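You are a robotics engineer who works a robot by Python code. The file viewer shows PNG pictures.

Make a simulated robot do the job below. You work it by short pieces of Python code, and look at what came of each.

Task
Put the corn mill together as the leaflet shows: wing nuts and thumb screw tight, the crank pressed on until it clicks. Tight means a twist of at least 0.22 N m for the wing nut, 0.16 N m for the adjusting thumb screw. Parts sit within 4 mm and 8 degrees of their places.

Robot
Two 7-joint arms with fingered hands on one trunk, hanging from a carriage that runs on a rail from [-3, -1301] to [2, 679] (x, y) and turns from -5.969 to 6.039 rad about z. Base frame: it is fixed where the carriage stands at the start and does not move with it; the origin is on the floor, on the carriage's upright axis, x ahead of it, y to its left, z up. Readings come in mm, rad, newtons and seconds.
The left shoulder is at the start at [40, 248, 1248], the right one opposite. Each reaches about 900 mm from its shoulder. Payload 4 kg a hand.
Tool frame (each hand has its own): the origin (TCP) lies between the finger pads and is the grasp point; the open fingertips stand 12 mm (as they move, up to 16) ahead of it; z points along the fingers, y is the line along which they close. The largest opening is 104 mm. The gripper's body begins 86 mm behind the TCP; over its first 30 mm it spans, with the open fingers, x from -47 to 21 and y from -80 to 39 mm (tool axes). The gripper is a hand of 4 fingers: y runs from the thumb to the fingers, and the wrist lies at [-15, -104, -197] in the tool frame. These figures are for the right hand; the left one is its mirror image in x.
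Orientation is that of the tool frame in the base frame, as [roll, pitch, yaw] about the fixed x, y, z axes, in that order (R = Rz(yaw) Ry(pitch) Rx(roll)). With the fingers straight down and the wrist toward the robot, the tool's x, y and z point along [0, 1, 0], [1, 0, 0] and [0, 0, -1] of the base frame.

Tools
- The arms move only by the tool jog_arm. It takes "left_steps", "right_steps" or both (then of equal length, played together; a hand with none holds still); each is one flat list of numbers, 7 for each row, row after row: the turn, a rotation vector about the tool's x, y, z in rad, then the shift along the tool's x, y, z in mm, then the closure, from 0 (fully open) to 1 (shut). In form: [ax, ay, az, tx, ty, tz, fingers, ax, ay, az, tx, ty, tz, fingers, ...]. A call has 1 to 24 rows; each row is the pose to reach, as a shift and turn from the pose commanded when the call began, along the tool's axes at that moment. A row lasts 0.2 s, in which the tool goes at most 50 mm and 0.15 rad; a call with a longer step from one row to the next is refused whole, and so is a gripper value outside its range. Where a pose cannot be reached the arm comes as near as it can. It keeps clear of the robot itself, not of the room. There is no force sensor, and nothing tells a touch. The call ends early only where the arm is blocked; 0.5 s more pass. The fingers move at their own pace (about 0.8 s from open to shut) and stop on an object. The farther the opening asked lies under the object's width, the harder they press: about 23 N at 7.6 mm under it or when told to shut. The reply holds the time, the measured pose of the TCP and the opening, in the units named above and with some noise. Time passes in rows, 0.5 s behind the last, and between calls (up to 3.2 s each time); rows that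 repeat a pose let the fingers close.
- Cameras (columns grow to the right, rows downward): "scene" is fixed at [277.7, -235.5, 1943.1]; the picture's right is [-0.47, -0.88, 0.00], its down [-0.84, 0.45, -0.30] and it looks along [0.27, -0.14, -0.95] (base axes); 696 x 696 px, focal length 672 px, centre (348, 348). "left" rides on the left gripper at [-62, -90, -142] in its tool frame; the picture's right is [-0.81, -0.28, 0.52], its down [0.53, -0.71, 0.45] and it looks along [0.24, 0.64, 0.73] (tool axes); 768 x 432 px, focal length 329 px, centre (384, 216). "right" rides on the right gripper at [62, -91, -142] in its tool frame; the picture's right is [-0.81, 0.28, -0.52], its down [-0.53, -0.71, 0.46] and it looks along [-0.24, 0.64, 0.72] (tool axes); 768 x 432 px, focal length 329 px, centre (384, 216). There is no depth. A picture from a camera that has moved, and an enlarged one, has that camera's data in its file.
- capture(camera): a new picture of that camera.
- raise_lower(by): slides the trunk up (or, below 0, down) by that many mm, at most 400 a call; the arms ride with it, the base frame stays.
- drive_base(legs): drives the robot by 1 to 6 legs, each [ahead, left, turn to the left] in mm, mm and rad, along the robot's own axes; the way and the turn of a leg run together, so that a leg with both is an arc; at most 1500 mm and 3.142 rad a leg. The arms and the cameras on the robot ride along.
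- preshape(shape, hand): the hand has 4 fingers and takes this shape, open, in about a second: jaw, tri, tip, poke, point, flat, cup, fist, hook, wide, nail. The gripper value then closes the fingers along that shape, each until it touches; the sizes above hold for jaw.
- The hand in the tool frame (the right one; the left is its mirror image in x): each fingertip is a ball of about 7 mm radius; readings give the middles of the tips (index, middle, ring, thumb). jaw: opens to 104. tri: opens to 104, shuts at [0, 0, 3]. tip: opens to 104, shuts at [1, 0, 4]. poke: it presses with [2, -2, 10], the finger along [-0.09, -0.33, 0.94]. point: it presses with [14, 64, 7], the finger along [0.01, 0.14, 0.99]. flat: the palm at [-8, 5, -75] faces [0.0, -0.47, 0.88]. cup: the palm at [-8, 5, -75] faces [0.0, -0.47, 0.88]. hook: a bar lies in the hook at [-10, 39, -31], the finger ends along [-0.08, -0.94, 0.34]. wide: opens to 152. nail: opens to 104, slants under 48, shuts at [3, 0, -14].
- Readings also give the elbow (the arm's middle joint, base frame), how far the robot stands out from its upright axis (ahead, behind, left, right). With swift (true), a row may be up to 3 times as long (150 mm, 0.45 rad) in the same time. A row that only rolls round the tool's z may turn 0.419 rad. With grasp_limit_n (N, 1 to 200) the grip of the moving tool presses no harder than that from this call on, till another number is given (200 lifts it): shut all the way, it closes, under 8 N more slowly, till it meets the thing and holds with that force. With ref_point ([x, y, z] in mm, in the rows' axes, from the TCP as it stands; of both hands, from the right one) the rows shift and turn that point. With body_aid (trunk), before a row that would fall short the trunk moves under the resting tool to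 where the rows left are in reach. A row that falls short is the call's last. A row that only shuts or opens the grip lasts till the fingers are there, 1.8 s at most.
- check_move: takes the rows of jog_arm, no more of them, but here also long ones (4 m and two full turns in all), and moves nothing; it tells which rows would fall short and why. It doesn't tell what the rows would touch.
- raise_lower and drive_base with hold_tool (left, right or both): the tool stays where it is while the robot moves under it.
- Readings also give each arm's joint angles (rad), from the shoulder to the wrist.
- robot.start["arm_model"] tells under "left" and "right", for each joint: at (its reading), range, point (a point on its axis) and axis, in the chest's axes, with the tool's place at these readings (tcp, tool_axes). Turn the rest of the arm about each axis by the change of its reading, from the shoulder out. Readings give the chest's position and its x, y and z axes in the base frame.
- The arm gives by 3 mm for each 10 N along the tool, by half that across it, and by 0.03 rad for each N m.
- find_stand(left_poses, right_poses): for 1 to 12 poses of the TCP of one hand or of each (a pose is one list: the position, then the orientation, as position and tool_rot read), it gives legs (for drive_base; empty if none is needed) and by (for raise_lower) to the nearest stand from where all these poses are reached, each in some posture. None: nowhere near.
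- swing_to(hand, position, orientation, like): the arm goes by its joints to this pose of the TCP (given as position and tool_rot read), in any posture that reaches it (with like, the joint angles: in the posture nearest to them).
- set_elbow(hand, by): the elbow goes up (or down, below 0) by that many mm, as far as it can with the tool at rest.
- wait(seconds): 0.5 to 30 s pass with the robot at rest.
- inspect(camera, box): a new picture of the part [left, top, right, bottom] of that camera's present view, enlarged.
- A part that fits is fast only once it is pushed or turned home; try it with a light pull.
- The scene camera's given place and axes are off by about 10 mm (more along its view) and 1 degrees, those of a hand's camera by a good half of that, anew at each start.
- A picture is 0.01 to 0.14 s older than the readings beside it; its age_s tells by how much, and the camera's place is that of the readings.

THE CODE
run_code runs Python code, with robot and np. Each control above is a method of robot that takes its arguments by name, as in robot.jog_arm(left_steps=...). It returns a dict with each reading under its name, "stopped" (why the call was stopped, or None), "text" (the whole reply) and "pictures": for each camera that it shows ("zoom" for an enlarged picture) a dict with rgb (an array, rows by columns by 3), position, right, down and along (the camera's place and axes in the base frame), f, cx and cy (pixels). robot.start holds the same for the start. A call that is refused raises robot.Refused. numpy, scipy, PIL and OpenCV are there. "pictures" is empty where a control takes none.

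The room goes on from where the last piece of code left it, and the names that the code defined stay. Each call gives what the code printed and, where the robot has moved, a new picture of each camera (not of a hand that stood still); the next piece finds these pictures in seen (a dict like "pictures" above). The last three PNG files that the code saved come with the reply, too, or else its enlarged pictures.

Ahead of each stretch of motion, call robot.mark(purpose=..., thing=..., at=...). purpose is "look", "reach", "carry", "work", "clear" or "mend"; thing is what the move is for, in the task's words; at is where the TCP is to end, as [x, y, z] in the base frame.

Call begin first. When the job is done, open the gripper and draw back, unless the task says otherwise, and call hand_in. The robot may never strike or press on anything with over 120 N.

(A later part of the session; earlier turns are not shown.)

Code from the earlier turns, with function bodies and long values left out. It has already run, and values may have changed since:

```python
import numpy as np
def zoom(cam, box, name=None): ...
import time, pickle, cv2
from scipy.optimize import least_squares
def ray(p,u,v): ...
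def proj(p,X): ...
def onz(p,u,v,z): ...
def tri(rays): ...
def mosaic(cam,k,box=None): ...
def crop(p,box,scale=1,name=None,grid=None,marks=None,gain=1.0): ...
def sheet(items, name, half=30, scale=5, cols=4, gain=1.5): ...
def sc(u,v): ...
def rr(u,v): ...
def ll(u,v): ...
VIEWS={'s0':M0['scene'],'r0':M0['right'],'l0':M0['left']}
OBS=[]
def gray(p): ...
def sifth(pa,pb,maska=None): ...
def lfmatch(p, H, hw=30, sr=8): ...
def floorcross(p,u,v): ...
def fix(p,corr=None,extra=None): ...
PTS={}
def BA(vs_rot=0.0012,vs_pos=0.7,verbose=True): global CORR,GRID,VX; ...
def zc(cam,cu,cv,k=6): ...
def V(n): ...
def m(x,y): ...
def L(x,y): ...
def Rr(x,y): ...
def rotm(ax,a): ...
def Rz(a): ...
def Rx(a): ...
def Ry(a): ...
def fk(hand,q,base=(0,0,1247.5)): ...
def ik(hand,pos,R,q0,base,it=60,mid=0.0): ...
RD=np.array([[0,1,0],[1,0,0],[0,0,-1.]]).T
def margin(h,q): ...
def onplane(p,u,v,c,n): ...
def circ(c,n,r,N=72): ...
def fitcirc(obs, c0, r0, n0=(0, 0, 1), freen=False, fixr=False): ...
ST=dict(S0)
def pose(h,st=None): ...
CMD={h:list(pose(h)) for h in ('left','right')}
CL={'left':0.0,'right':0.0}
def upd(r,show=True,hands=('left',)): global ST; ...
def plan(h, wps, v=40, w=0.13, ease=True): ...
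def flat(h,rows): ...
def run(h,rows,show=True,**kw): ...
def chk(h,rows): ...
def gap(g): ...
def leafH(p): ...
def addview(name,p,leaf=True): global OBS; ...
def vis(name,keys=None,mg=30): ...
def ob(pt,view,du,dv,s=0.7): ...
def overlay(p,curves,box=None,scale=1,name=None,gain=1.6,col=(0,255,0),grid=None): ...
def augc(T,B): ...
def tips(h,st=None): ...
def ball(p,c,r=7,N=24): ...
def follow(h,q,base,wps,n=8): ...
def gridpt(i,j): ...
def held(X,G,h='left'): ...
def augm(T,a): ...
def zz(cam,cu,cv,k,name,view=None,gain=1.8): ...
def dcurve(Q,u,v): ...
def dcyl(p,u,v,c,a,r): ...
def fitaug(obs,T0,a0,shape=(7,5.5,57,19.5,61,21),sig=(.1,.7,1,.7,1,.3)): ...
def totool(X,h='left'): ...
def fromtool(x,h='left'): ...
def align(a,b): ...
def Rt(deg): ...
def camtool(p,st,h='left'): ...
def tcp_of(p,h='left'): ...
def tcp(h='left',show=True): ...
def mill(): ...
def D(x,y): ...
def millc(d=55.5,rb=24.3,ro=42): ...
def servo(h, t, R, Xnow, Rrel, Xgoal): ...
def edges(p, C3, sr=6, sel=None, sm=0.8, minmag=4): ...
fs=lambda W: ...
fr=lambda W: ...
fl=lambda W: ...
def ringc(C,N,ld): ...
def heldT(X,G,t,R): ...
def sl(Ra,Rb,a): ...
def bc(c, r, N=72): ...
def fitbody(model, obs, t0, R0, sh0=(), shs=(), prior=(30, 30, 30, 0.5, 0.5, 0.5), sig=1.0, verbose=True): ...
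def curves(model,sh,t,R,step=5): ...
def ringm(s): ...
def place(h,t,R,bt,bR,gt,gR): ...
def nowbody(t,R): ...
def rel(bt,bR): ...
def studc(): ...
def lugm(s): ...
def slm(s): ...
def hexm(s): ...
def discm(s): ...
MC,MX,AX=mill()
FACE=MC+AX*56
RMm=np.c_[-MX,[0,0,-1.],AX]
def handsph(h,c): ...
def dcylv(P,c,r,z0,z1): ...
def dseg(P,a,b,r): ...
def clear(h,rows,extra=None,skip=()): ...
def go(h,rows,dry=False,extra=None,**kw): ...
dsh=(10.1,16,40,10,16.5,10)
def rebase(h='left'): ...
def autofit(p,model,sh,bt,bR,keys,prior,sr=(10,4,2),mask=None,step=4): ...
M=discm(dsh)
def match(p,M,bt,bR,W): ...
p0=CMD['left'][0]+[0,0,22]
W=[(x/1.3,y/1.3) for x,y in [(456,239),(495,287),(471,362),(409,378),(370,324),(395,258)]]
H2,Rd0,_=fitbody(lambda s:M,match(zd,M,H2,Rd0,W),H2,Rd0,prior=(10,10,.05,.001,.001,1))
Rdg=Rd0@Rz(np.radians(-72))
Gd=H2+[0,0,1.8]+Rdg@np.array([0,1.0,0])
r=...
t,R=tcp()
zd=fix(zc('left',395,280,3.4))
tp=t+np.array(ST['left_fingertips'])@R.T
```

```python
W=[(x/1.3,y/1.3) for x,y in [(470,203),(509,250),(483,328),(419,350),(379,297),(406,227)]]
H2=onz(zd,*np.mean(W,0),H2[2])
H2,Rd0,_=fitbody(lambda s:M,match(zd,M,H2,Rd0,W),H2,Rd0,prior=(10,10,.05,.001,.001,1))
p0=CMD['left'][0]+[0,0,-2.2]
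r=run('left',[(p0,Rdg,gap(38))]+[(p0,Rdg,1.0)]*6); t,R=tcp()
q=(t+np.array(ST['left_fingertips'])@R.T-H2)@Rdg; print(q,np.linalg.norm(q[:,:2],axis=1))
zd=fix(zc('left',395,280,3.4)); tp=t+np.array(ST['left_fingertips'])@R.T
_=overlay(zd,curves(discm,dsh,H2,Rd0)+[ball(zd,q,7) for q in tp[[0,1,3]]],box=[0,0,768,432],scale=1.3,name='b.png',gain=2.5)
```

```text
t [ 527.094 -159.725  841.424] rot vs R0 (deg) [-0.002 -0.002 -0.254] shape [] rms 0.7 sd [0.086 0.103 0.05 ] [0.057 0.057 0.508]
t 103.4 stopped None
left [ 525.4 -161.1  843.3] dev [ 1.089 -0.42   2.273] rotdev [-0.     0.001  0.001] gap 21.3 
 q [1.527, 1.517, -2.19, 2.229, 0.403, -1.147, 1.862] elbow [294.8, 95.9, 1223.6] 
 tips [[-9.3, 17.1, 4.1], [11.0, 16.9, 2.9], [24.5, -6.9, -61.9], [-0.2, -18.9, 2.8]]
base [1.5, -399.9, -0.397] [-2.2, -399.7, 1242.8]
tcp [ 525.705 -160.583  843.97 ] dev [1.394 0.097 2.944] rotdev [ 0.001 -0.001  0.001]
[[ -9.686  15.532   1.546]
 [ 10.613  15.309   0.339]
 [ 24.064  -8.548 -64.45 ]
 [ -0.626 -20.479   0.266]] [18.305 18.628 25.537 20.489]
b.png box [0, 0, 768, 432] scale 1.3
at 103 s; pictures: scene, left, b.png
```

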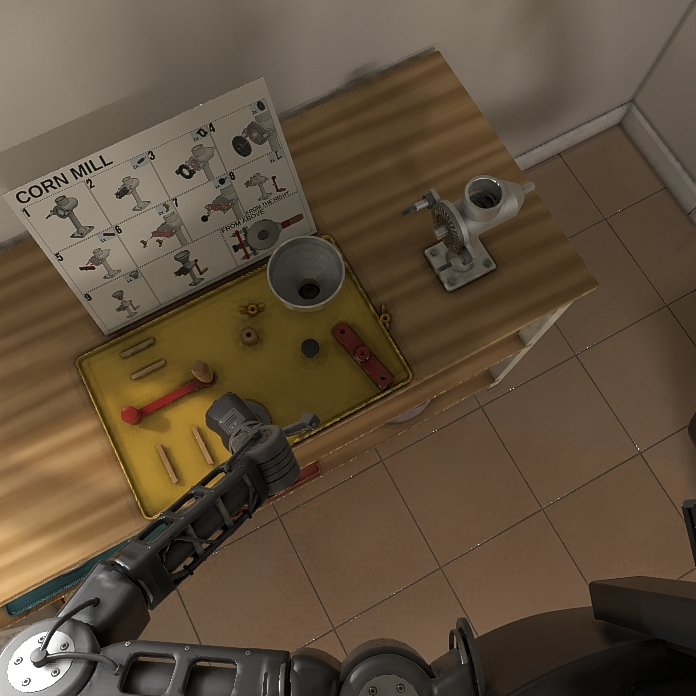

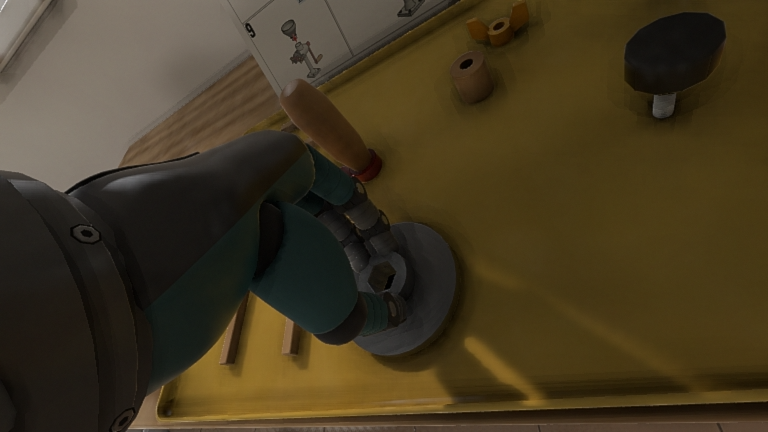

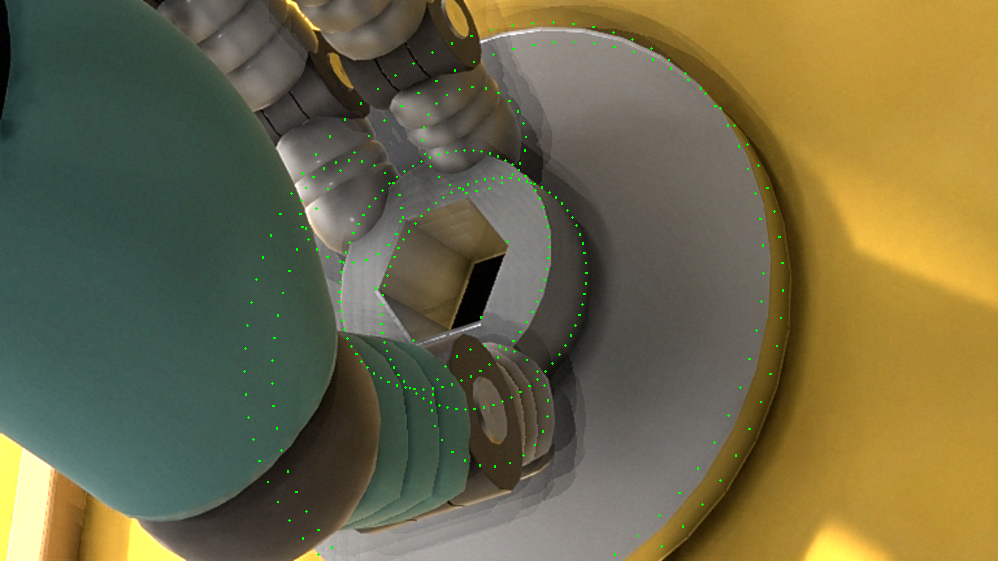

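```python
INH=(R.T@(H2-t),R.T@Rd0); ZD0=zd
robot.mark(purpose='carry',thing='disc burr',at=[614,-545,1003])
r=run('left',[(p0+[0,0,z],Rdg,1) for z in (3,6,10,15)]); t,R=tcp()
zd=fix(zc('left',395,280,3.4))
_=overlay(zd,curves(discm,dsh,*nowbody(t,R)),box=[0,0,768,432],scale=1.3,name='a.png',gain=2.5)
```

```text
t 104.6 stopped None
left [ 525.4 -160.3  858.3] dev [1.089 0.38  2.273] rotdev [0.002 0.002 0.001] gap 20.6 
 q [1.543, 1.546, -2.162, 2.257, 0.436, -1.168, 1.817] elbow [286.7, 99.9, 1224.9] 
 tips [[-8.0, 17.7, 4.4], [10.0, 18.6, 3.9], [24.6, -5.9, -65.3], [0.3, -19.1, 2.9]]
base [1.5, -399.9, -0.397] [-2.3, -399.8, 1242.8]
tcp [ 526.951 -161.883  856.915] dev [ 2.64  -1.203  0.888] rotdev [0.001 0.002 0.003]
a.png box [0, 0, 768, 432] scale 1.3
at 105 s; pictures: scene, left, a.png
```

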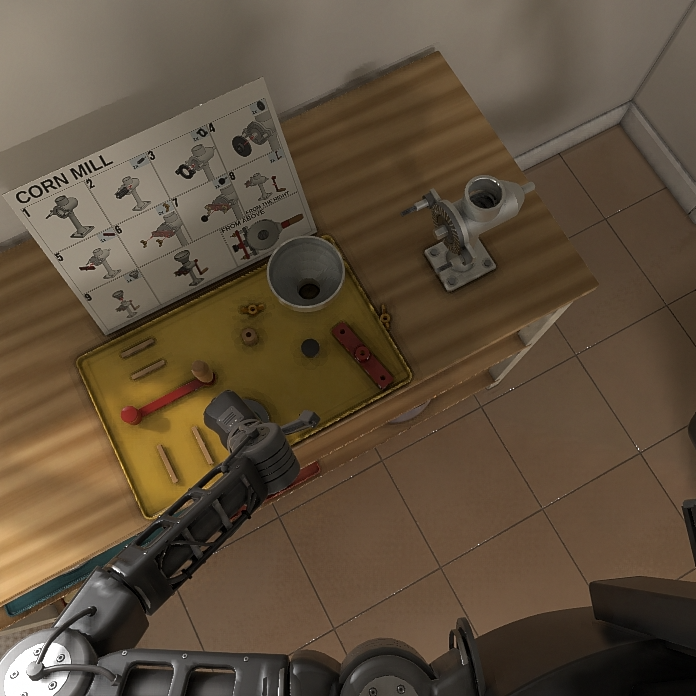

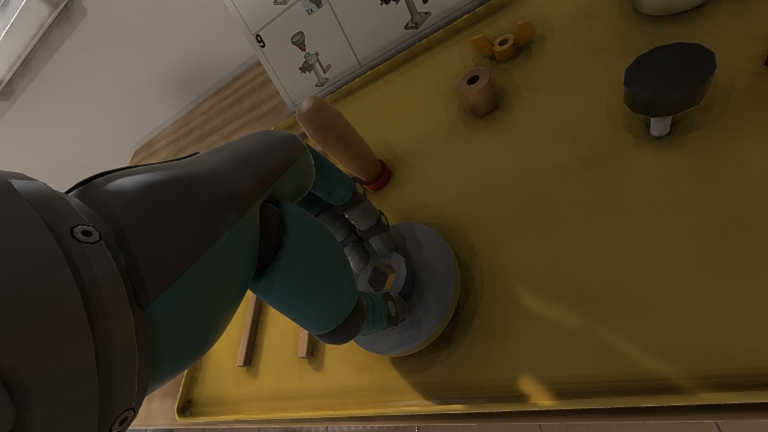

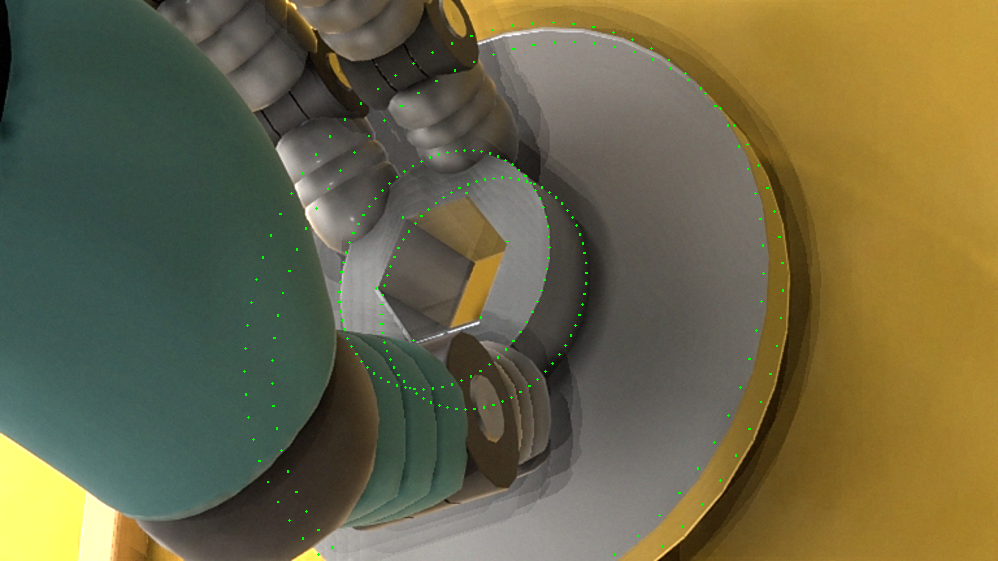

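```python
rebase(); Rs=CMD['left'][1]
ex=np.array([[40*np.cos(a),40*np.sin(a),16,4] for a in np.arange(8)*np.pi/4])
rows=plan('left',[([530,-175,950],sl(Rs,RMm,.15),1),([565,-310,1025],sl(Rs,RMm,.62),1),([607,-465,1015],RMm,1),([613.5,-531,1003.5],RMm,1)],v=40,w=0.125)
r=go('left',rows,extra=ex); t,R=tcp()
za=fix(zc('left',400,280,3.4)); zb=fix(zc('scene',437,234,8))
bt,bR=nowbody(t,R); rel(bt,bR)
overlay(za,curves(discm,dsh,bt,bR),box=[0,0,768,432],scale=1.3,name='a.png',gain=3); _=overlay(zb,curves(discm,dsh,bt,bR),box=[0,0,696,696],scale=1.4,name='b.png',gain=2)
```

```text
18 rows; every row is in reach ; near: {'hopper': (30, 16, 9), 'handle': (28, 1, 9), 'studF': (5, 18, 21), 'studN': (3, 17, 17)}
t 108.6 stopped None
left [ 611.4 -528.8 1004.3] dev [-2.1  2.2  0.8] rotdev [ 0.003 -0.     0.001] gap 20.2 
 q [1.468, 0.932, -1.789, 1.641, 2.238, -0.532, 2.178] elbow [421.4, -43.7, 1212.5] 
 tips [[-8.0, 17.7, 4.4], [10.0, 18.6, 3.9], [25.0, -4.2, -65.5], [0.8, -17.8, 3.3]]
base [1.5, -399.9, -0.397] [-0.4, -400.7, 1243.3]
tcp [ 612.734 -529.653 1004.715] dev [-0.766  1.347  1.215] rotdev [0.004 0.001 0.002]
body vs mill [  1.529   1.847 -51.666] [-0.276  0.006 71.773]
a.png box [0, 0, 768, 432] scale 1.3
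b.png box [0, 0, 696, 696] scale 1.4
at 109 s; pictures: scene, left, a.png, b.png
```

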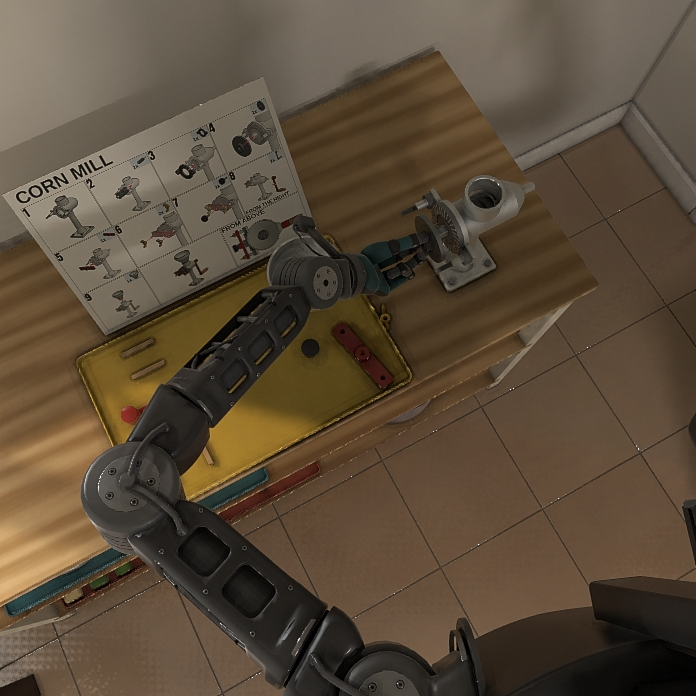

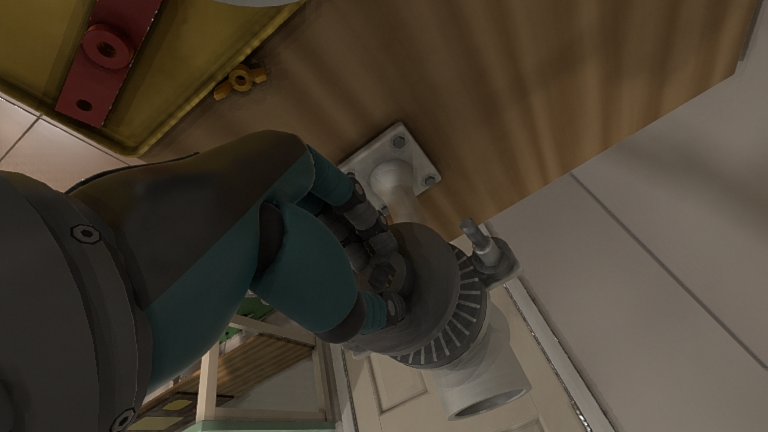

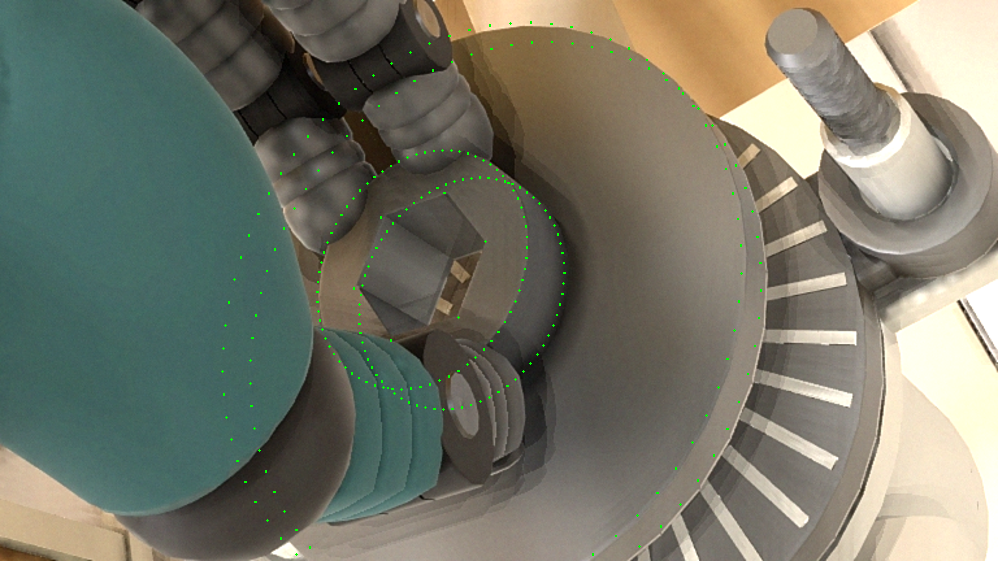

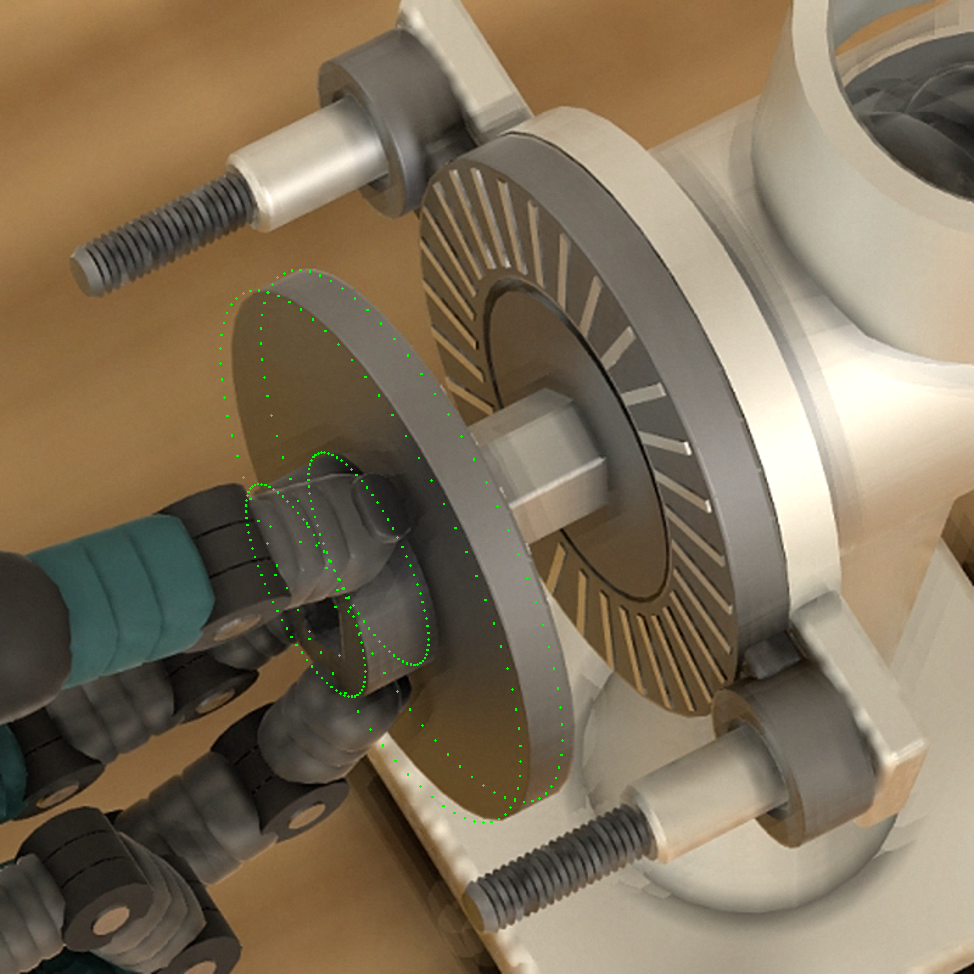

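```python
NRM={'stF':np.array([0,1.,0]),'stN':np.array([0,1.,0])}
def patch(p,X,n,half,res=0.2,uv0=None):
    a=np.cross(n,[0.3,0.5,0.81]); a/=np.linalg.norm(a); b=np.cross(n,a); s_=np.arange(-half,half+res/2,res)
    G=X+s_[None,:,None]*a+s_[:,None,None]*b; uv=proj(p,G.reshape(-1,3))
    if uv0 is not None: uv=uv+np.array(uv0)-proj(p,X)[0]
    uv=(uv-0.5).reshape(len(s_),len(s_),2).astype(np.float32); H_,W_=p['rgb'].shape[:2]
    if uv.min()<0 or uv[...,0].max()>W_-1 or uv[...,1].max()>H_-1: return None,a,b
    return cv2.remap(p['rgb'].astype(np.float32).mean(2),uv[...,0],uv[...,1],cv2.INTER_CUBIC),a,b
def autoobs(name,keys,thr=0.8,show=True):
    p=V(name); got={}
    for k in keys:
        X=PTS[k]; n=NRM.get(k,np.array([0,0,1.])); d=(X-p['position']); 
        if d@p['along']<20: continue
        d/=np.linalg.norm(d); hw=4.5 if k in NRM else 8
        cand=[o for o in OBS if o[0]==k and o[1]!=name]
        cand.sort(key=lambda o:-d@((X-VIEWS[o[1]]['position'])/np.linalg.norm(X-VIEWS[o[1]]['position'])))
        Sx,a,b=patch(p,X,n,hw+4)
        if Sx is None: continue
        for o in cand[:2]:
            T,_,_=patch(V(o[1]),X,n,hw,uv0=o[2:4])
            if T is None: continue
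            R_=cv2.matchTemplate(Sx,T,cv2.TM_CCOEFF_NORMED); _,mx,_,(i,j)=cv2.minMaxLoc(R_)
            if mx<thr or i in(0,R_.shape[1]-1) or j in(0,R_.shape[0]-1): continue
            Y=X+a*(i-(R_.shape[1]-1)/2)*.2+b*(j-(R_.shape[0]-1)/2)*.2; u,v=proj(p,Y)[0]
            OBS.append((k,name,u,v,1.0)); got[k]=(o[1],round(mx,2),np.round(Y-X,1)); break
    if show: print(got)
    return got
def fixview(name):
    obs=[o for o in OBS if o[1]==name]; p=VIEWS[name]; q={k:p[k] for k in ('position','right','down','along','f','cx','cy','cam')}
    def f(x):
        F=fix(q,None,x); return np.r_[np.concatenate([(proj(F,PTS[o[0]])[0]-o[2:4])/o[4] for o in obs]+[[]]),x/np.array([.002]*3+[1.0]*3)]
    s=least_squares(f,np.zeros(6),x_scale=[.001]*3+[1]*3,loss='soft_l1',f_scale=2); VX[name]=s.x; print(name,'view correction',s.x[:3]*1000,s.x[3:],'rms',np.sqrt((s.fun**2).mean()).round(2))
NV=[20]
def look(keys=('bo1','bo2','bo3','bo4','stF','stN','nut2','barA','barB','barC','cyl','nut'),cam='left',box=None,k=3):
    NV[0]+=1; name=f'{cam[0]}{NV[0]}'; addview(name,mosaic(cam,k,box),leaf=False); autoobs(name,keys); fixview(name); return name
vn=look(box=[0,0,512,288])
za=zz('left',400,280,3.4,'a.png',vn,gain=3.2); zb=zz('scene',434,238,12,'b.png',gain=2.3)
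```

```text
{'bo1': ('l10', 0.98, array([ 0.6, -0.1,  0. ])), 'bo4': ('l10', 0.97, array([ 0.7, -0.9,  0. ])), 'nut2': ('l10', 0.9, array([0.7, 0.3, 0. ])), 'barB': ('l10', 0.98, array([0.7, 0.3, 0. ])), 'barC': ('l10', 0.92, array([0.9, 0.4, 0. ]))}
l21 view correction [ 0.563 -0.461 -1.288] [-0.369  0.348  0.765] rms 0.43
at 109 s; pictures: a.png, b.png
```

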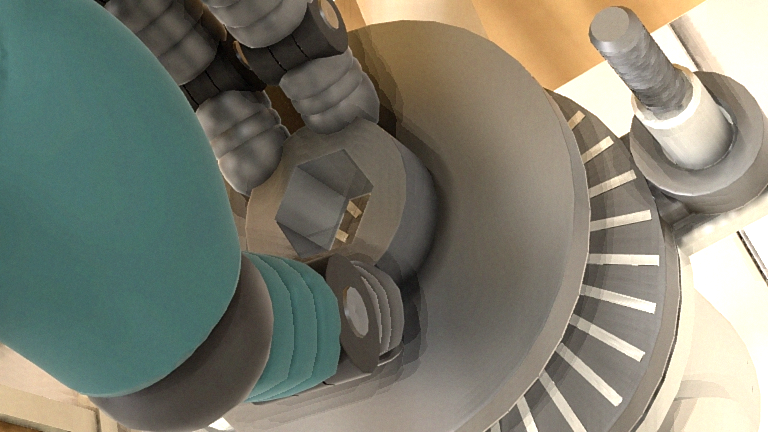

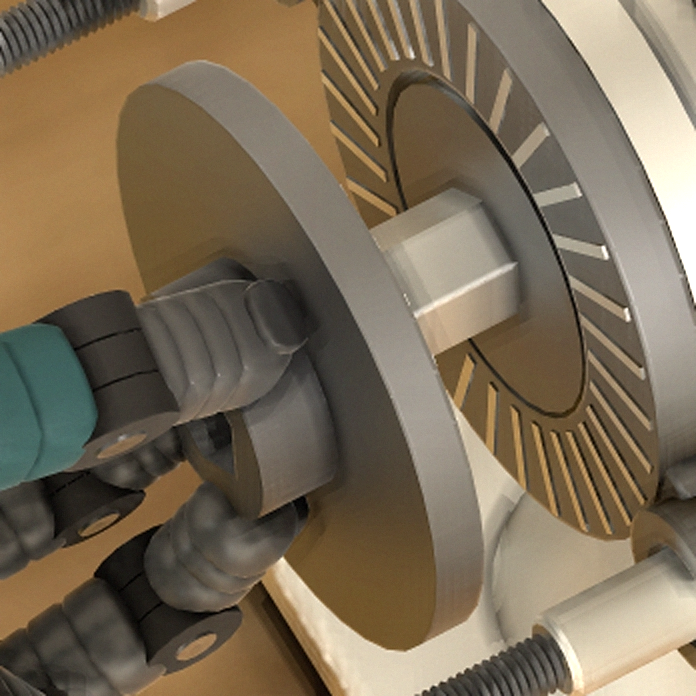

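```python
M=discm(dsh)
o=match(za,M,bt,bR,[(343,149),(373,187),(275,218),(296,166)])+[(za,'hub',[(245,230),(385,133),(403,170),(402,215),(380,258)]),(za,'rim',[(380,26),(440,20),(510,48),(555,105),(574,180),(568,250),(540,320),(490,395)]),(za,'rimb',[(588,210),(575,300),(540,370)]),
(zb,'rim',[(118,130),(140,85),(170,85),(230,125),(300,220),(370,350),(420,480),(437,570),(425,640),(400,650),(330,610),(135,260)]),(zb,'rimb',[(200,60),(260,88),(340,185),(420,320),(470,460),(484,560)]),(zb,'hub',[(245,420),(260,480),(255,515)])]
bt,bR,dsh2=fitbody(discm,o,bt,bR,dsh,(.3,.3,.3,.5,.7,.1)); rel(bt,bR)
def hexm2(s):
    d=hexm((7.3,18,s[0],8.9)); return d
M2=hexm2((22.7,)); hR0=RMm@Rz(np.radians(12)); ht0=FACE-AX*26+[0,0,-2]
def mm(p,M,bt,bR,W,pre):
    cp=proj(p,np.array([M[f'{pre}{k}'] for k in range(6)])@bR.T+bt); return [(p,f'{pre}{np.linalg.norm(cp-w,axis=1).argmin()}',[w]) for w in W]
o2=mm(zb,M2,ht0,hR0,[(482,200),(515,262),(519,310),(455,187)],'r')+[(zb,'collar',[(395,115),(420,82),(470,110),(530,190),(570,290),(583,380),(560,412),(510,385)])]
ht,hR,_=fitbody(hexm2,o2,ht0,hR0,(22.7,),(.4,),prior=(3,.3,1,.003,.003,.3)); rel(ht,hR)
overlay(za,curves(discm,dsh2,bt,bR),box=[0,0,768,432],scale=1.3,name='a.png',gain=3); _=overlay(zb,curves(discm,dsh2,bt,bR)+curves(hexm2,(22.7,),ht,hR),box=[0,0,696,696],scale=1.4,name='b.png',gain=2)
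```

```text
t [ 612.001 -532.754 1002.352] rot vs R0 (deg) [ 0.102 -0.446  1.215] shape [ 9.723 15.714 39.939 11.099 17.997 10.   ] rms 1.67 sd [0.06  0.128 0.122] [0.1   0.124 0.779]
body vs mill [  1.854   2.619 -51.103] [ 0.092 -0.314 72.989]
t [ 613.177 -558.069 1004.011] rot vs R0 (deg) [-0.084  0.042 -0.859] shape [23.195] rms 1.24 sd [0.288 0.282 0.773] [0.161 0.138 0.878]
body vs mill [  0.604   0.96  -25.792] [-0.088  0.033 11.141]
a.png box [0, 0, 768, 432] scale 1.3
b.png box [0, 0, 696, 696] scale 1.4
at 109 s; pictures: a.png, b.png
```

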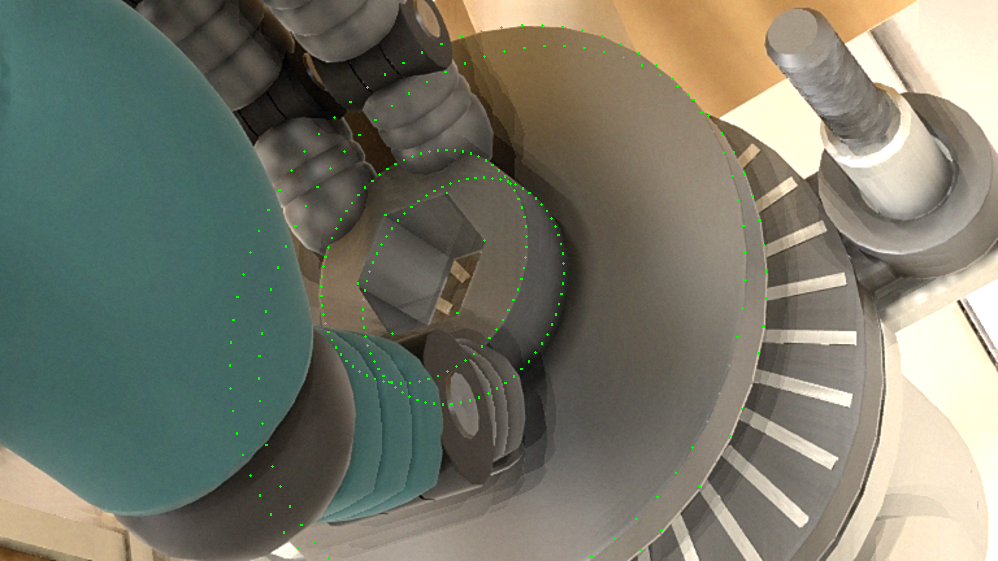

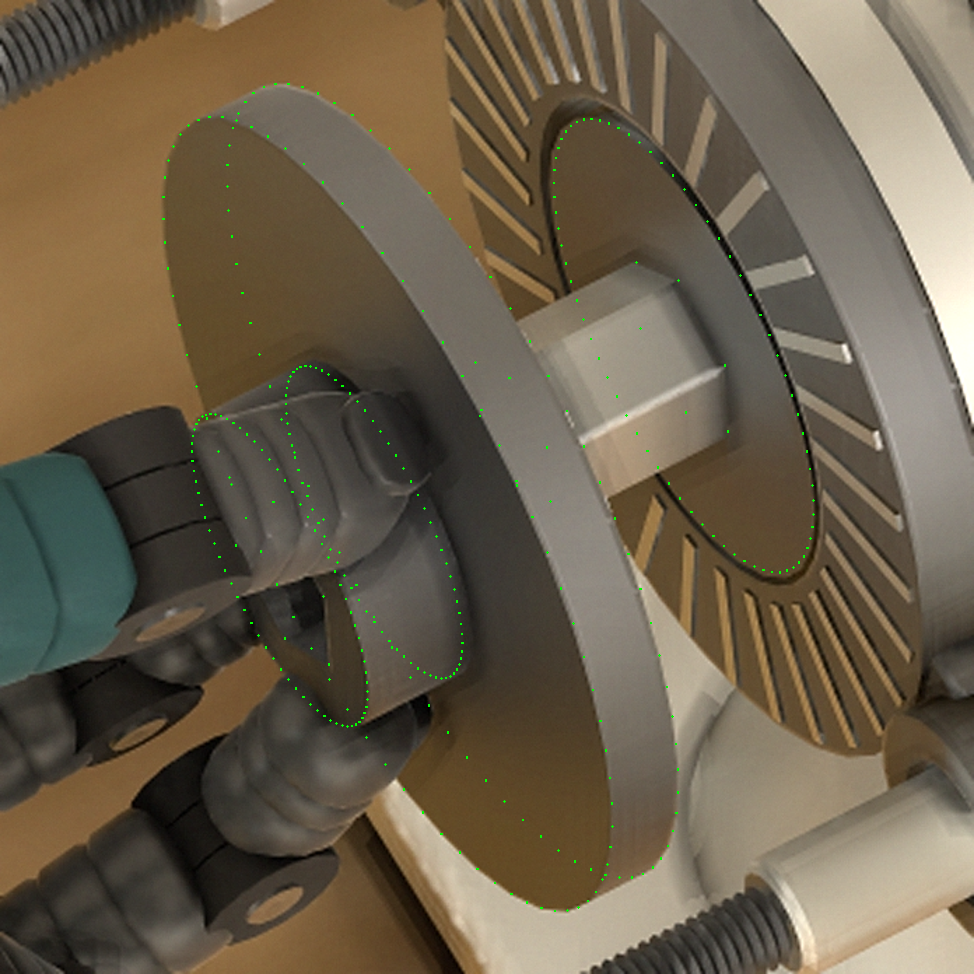

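```python
def tcpv(name,h='left'):
    # TCP from a view with its own correction
    p=VIEWS[name]; q=fix(p,{p['cam']:np.zeros(6)},VX.get(name)); return tcp_of(q,h)
t,R=tcpv(vn); INH=(R.T@(bt-t),R.T@bR)
gR=RMm@Rz(np.radians(71.5)); g0=FACE+RMm@np.array([.6,1.4,0])
pA,RA=place('left',t,R,bt,bR,g0-AX*46,gR)
robot.mark(purpose='work',thing='disc burr',at=[613,-556,1005])
r=run('left',[(pA+AX*d,RA,1) for d in (-2,0,2.5,5,8)]); t,R=tcp(); rel(*nowbody(t,R))
zb=fix(zc('scene',437,234,8)); _=overlay(zb,curves(discm,dsh2,*nowbody(t,R)),box=[0,0,696,696],scale=1.4,name='b.png',gain=2)
```

```text
t 110.0 stopped None
left [ 611.3 -542.9 1004.5] dev [-3.474  1.215 -0.228] rotdev [ 0.002 -0.007 -0.003] gap 20.1 
 q [1.466, 0.897, -1.78, 1.611, 2.248, -0.55, 2.189] elbow [429.4, -56.6, 1212.1] 
 tips [[-8.0, 17.7, 4.4], [10.0, 18.6, 3.9], [25.0, -4.2, -65.5], [0.8, -17.8, 3.3]]
base [1.5, -399.9, -0.397] [-0.3, -400.9, 1243.3]
tcp [ 612.436 -541.671 1004.749] dev [-2.338  2.444  0.022] rotdev [ 0.002 -0.007 -0.002]
body vs mill [  1.517   2.147 -39.557] [ 0.328  0.13  72.   ]
b.png box [0, 0, 696, 696] scale 1.4
at 110 s; pictures: scene, left, b.png
```

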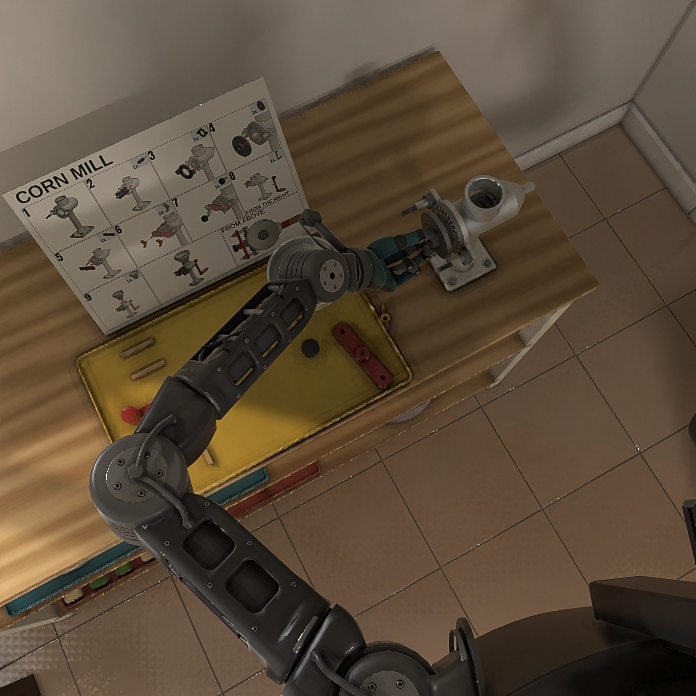

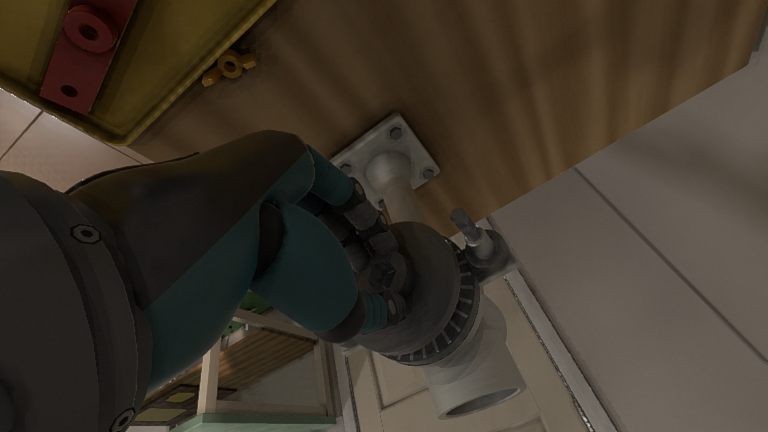

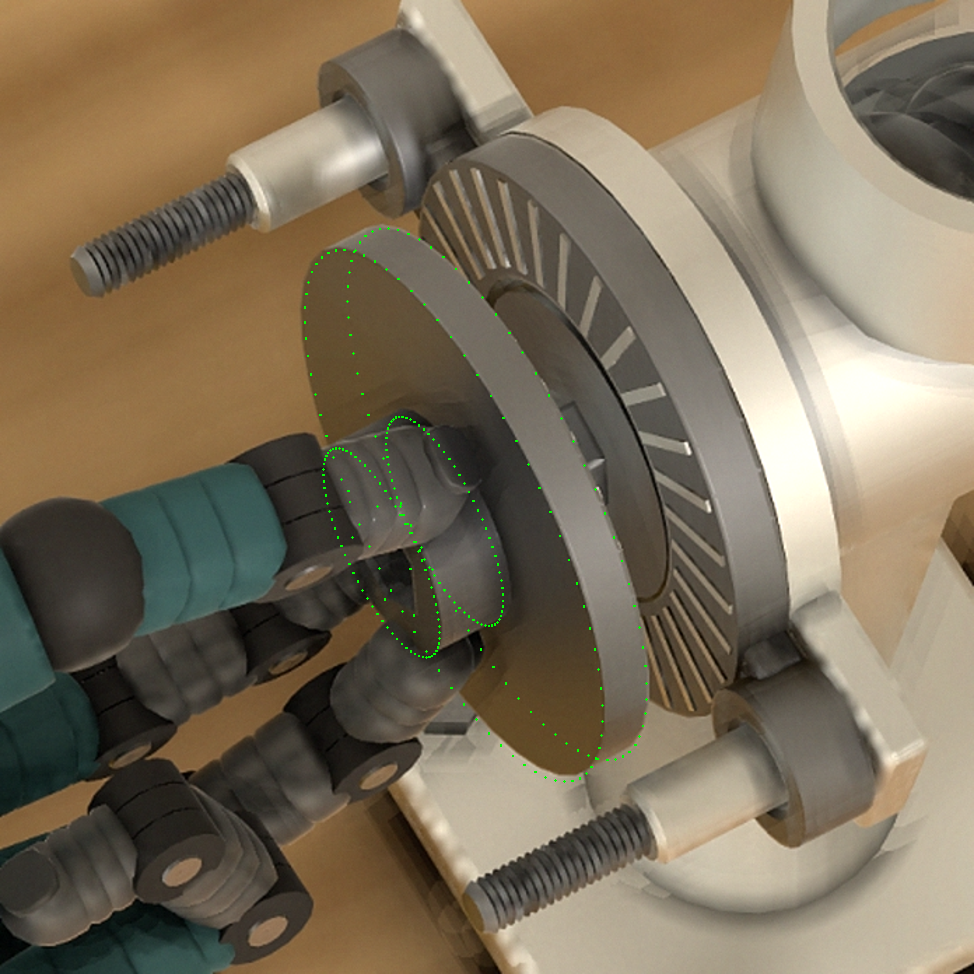

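```python
p0=CMD['left'][0].copy(); R0=CMD['left'][1]
r=run('left',[(p0+AX*d+[0,0,.6],R0,1) for d in (3,8,13,16,17.5)]); t,R=tcp(); rel(*nowbody(t,R))
zb=fix(zc('scene',441,232,8)); _=overlay(zb,curves(discm,dsh2,FACE-AX*26.5,gR),box=[0,0,696,696],scale=1.4,name='b.png',gain=2)
za=zz('left',400,280,3.4,'a.png',gain=3.2)
```

```text
t 111.2 stopped None
left [ 613.3 -556.4 1004.3] dev [-1.423  5.215 -1.028] rotdev [ 0.001  0.002 -0.002] gap 19.3 
 q [1.464, 0.855, -1.777, 1.581, 2.246, -0.548, 2.21] elbow [433.6, -64.4, 1211.6] 
 tips [[-10.6, 18.0, 3.8], [9.8, 17.7, 3.1], [25.0, -4.2, -65.5], [0.8, -17.8, 3.3]]
base [1.5, -399.8, -0.397] [-1.3, -400.2, 1242.9]
tcp [ 613.696 -555.807 1005.387] dev [-1.027  5.808  0.059] rotdev [ 0.003  0.    -0.003]
body vs mill [  0.231   1.509 -25.426] [ 0.328  0.165 71.572]
b.png box [0, 0, 696, 696] scale 1.4
at 111 s; pictures: scene, left, b.png, a.png
```

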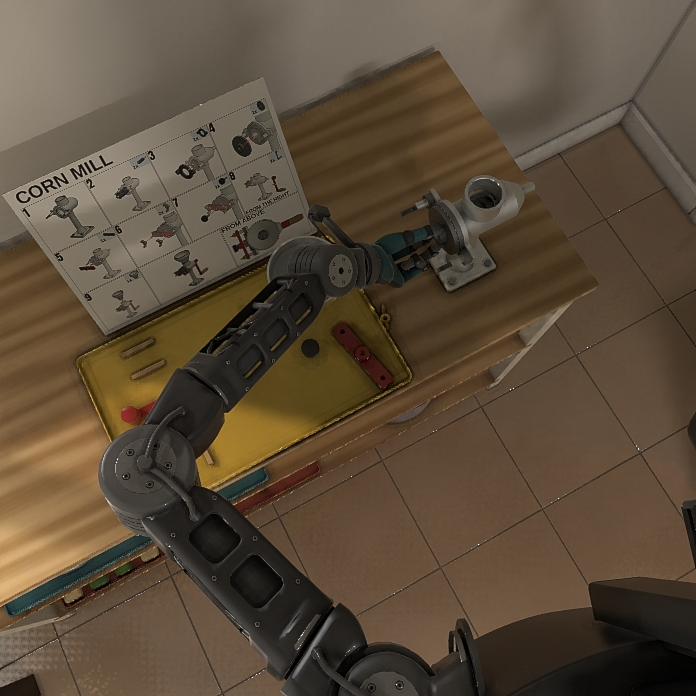

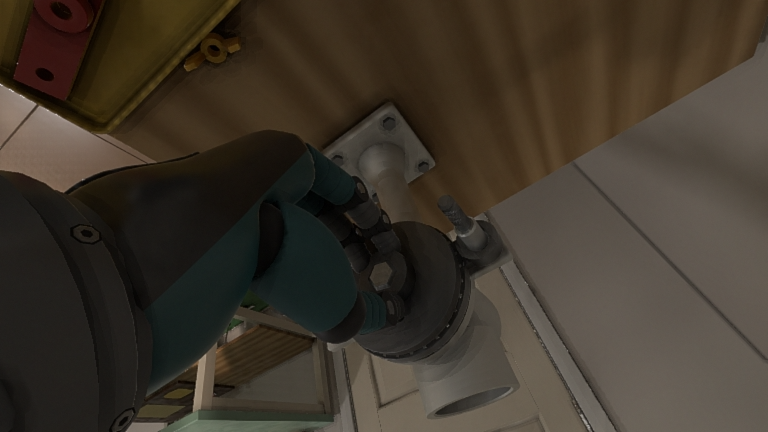

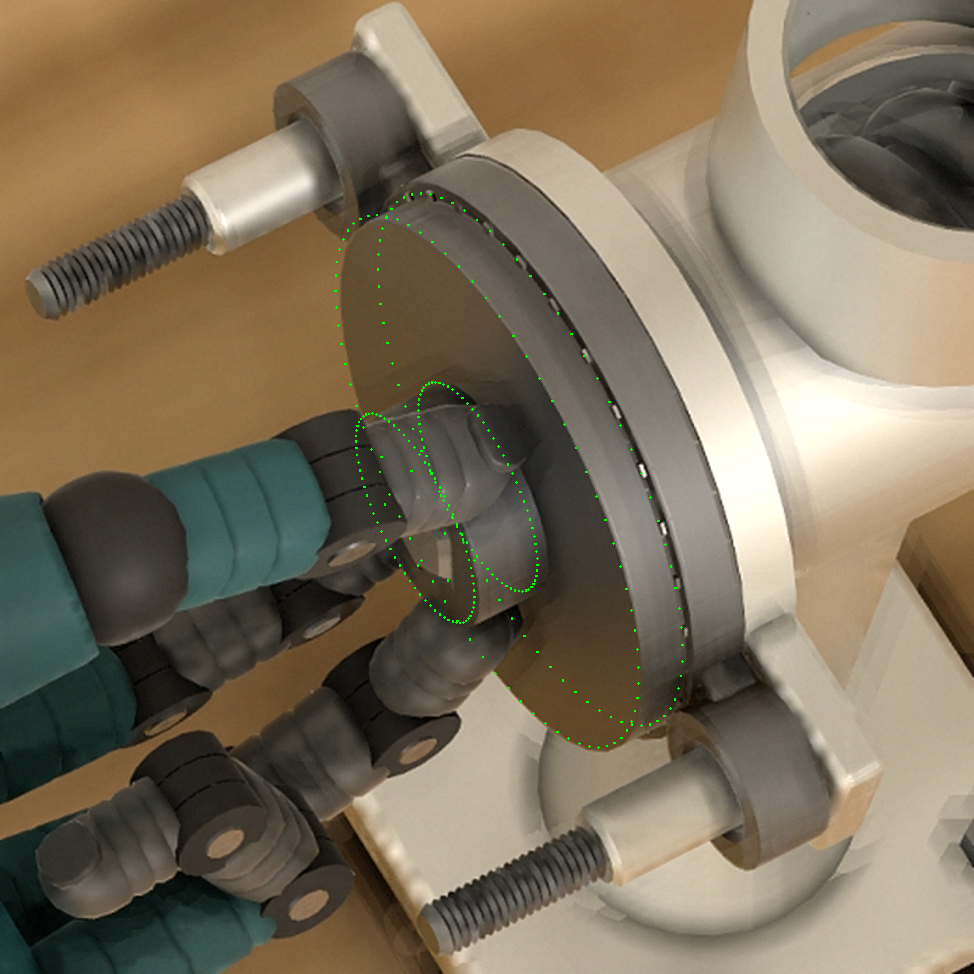

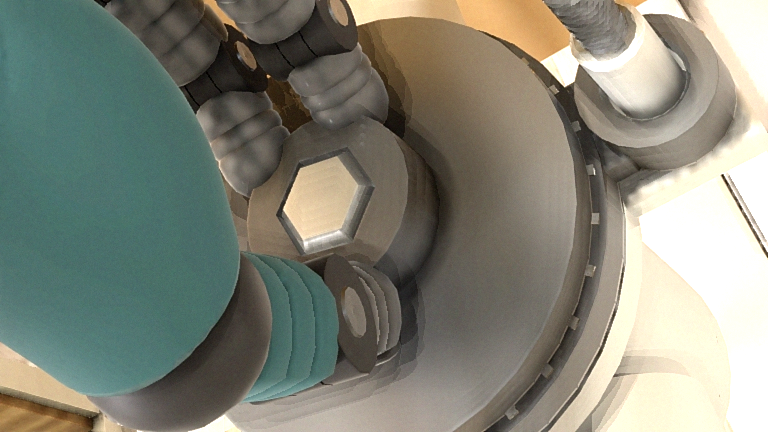

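```python
p0=CMD['left'][0].copy(); R0=CMD['left'][1]
robot.mark(purpose='clear',thing='disc burr',at=[608,-520,1008])
r=run('left',[(p0-AX*4.5,R0,gap(30)),(p0-AX*5,R0,gap(44))],show=False)
BC=(PTS['barA']+PTS['barB'])/2; BC[2]=PTS['barC'][2]; bd=PTS['barA']-PTS['barB']; byaw=np.arctan2(bd[1],bd[0]); print(BC,PTS['barC'],np.degrees(byaw))
Rbg=Rz(byaw)@RD
Gb=BC+[0,0,2.0]
rows=plan('left',[([608,-520,1008],R0,gap(44)),([565,-440,1000],sl(R0,Rbg,.45),gap(42)),([541,-396,925],sl(R0,Rbg,.93),gap(38)),(Gb+[0,0,30],Rbg,gap(38))],v=42)
robot.mark(purpose='reach',thing='bar',at=[float(v) for v in Gb])
r=go('left',rows); t,R=tcp()
def barm(s):
    w,L_,zt,zb_,rb,rh=s
    d={'A':np.array([0,54.,zt]),'B':np.array([0,-54.,zt]),'Ah':bc((0,54,zt),rh,360),'Bh':bc((0,-54,zt),rh,360),'boss':bc((0,0,0),rb,360),'h':bc((0,0,0),4.3,360),'C':np.zeros(3)}
    for i,sx in enumerate((-1,1)):
        d[f'e{i}']=('line',(sx*w,-L_,zt),(sx*w,L_,zt)); d[f'f{i}']=('line',(sx*w,-L_,zb_),(sx*w,L_,zb_)); d[f'n{i}']=('line',(-w,sx*L_,zt),(w,sx*L_,zt))
        for j,sy in enumerate((-1,1)): d[f'k{i}{j}']=np.array([sx*w,sy*L_,zt]); d[f'm{i}{j}']=np.array([sx*w,sy*L_,zb_])
    return d
bsh=(12,65,10,20,11,4.5)
za=fix(zc('left',410,290,2)); overlay(za,curves(barm,bsh,BC,Rbg),box=[0,0,768,432],scale=1.3,name='a.png',gain=2.5)
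zb=fix(zc('scene',441,232,8)); _=overlay(zb,curves(discm,dsh2,FACE-AX*26.5,gR),box=[0,0,696,696],scale=1.4,name='b.png',gain=2)
```

```text
[ 539.221 -391.33   843.314] [ 539.278 -391.358  843.314] 11.622582528990115
17 rows; every row is in reach ; near: {'hopper': (22, 17, 9), 'screw': (33, 17, 8)}
t 116.3 stopped None
left [ 535.6 -387.9  875.1] dev [-3.621  3.43  -0.214] rotdev [-0.002 -0.001 -0.005] gap 40.1 
 q [1.665, 0.773, -2.185, 2.056, 0.735, -1.349, 2.14] elbow [441.9, -89.0, 1250.5] 
 tips [[-8.3, 25.4, 4.2], [8.7, 26.1, 4.3], [24.4, -7.3, -54.8], [0.1, -27.8, 1.8]]
base [1.5, -399.9, -0.397] [0.7, -401.2, 1246.3]
tcp [ 536.711 -387.88   876.282] dev [-2.51   3.45   0.967] rotdev [ 0.    -0.001 -0.004]
a.png box [0, 0, 768, 432] scale 1.3
b.png box [0, 0, 696, 696] scale 1.4
at 116 s; pictures: scene, left, a.png, b.png
```

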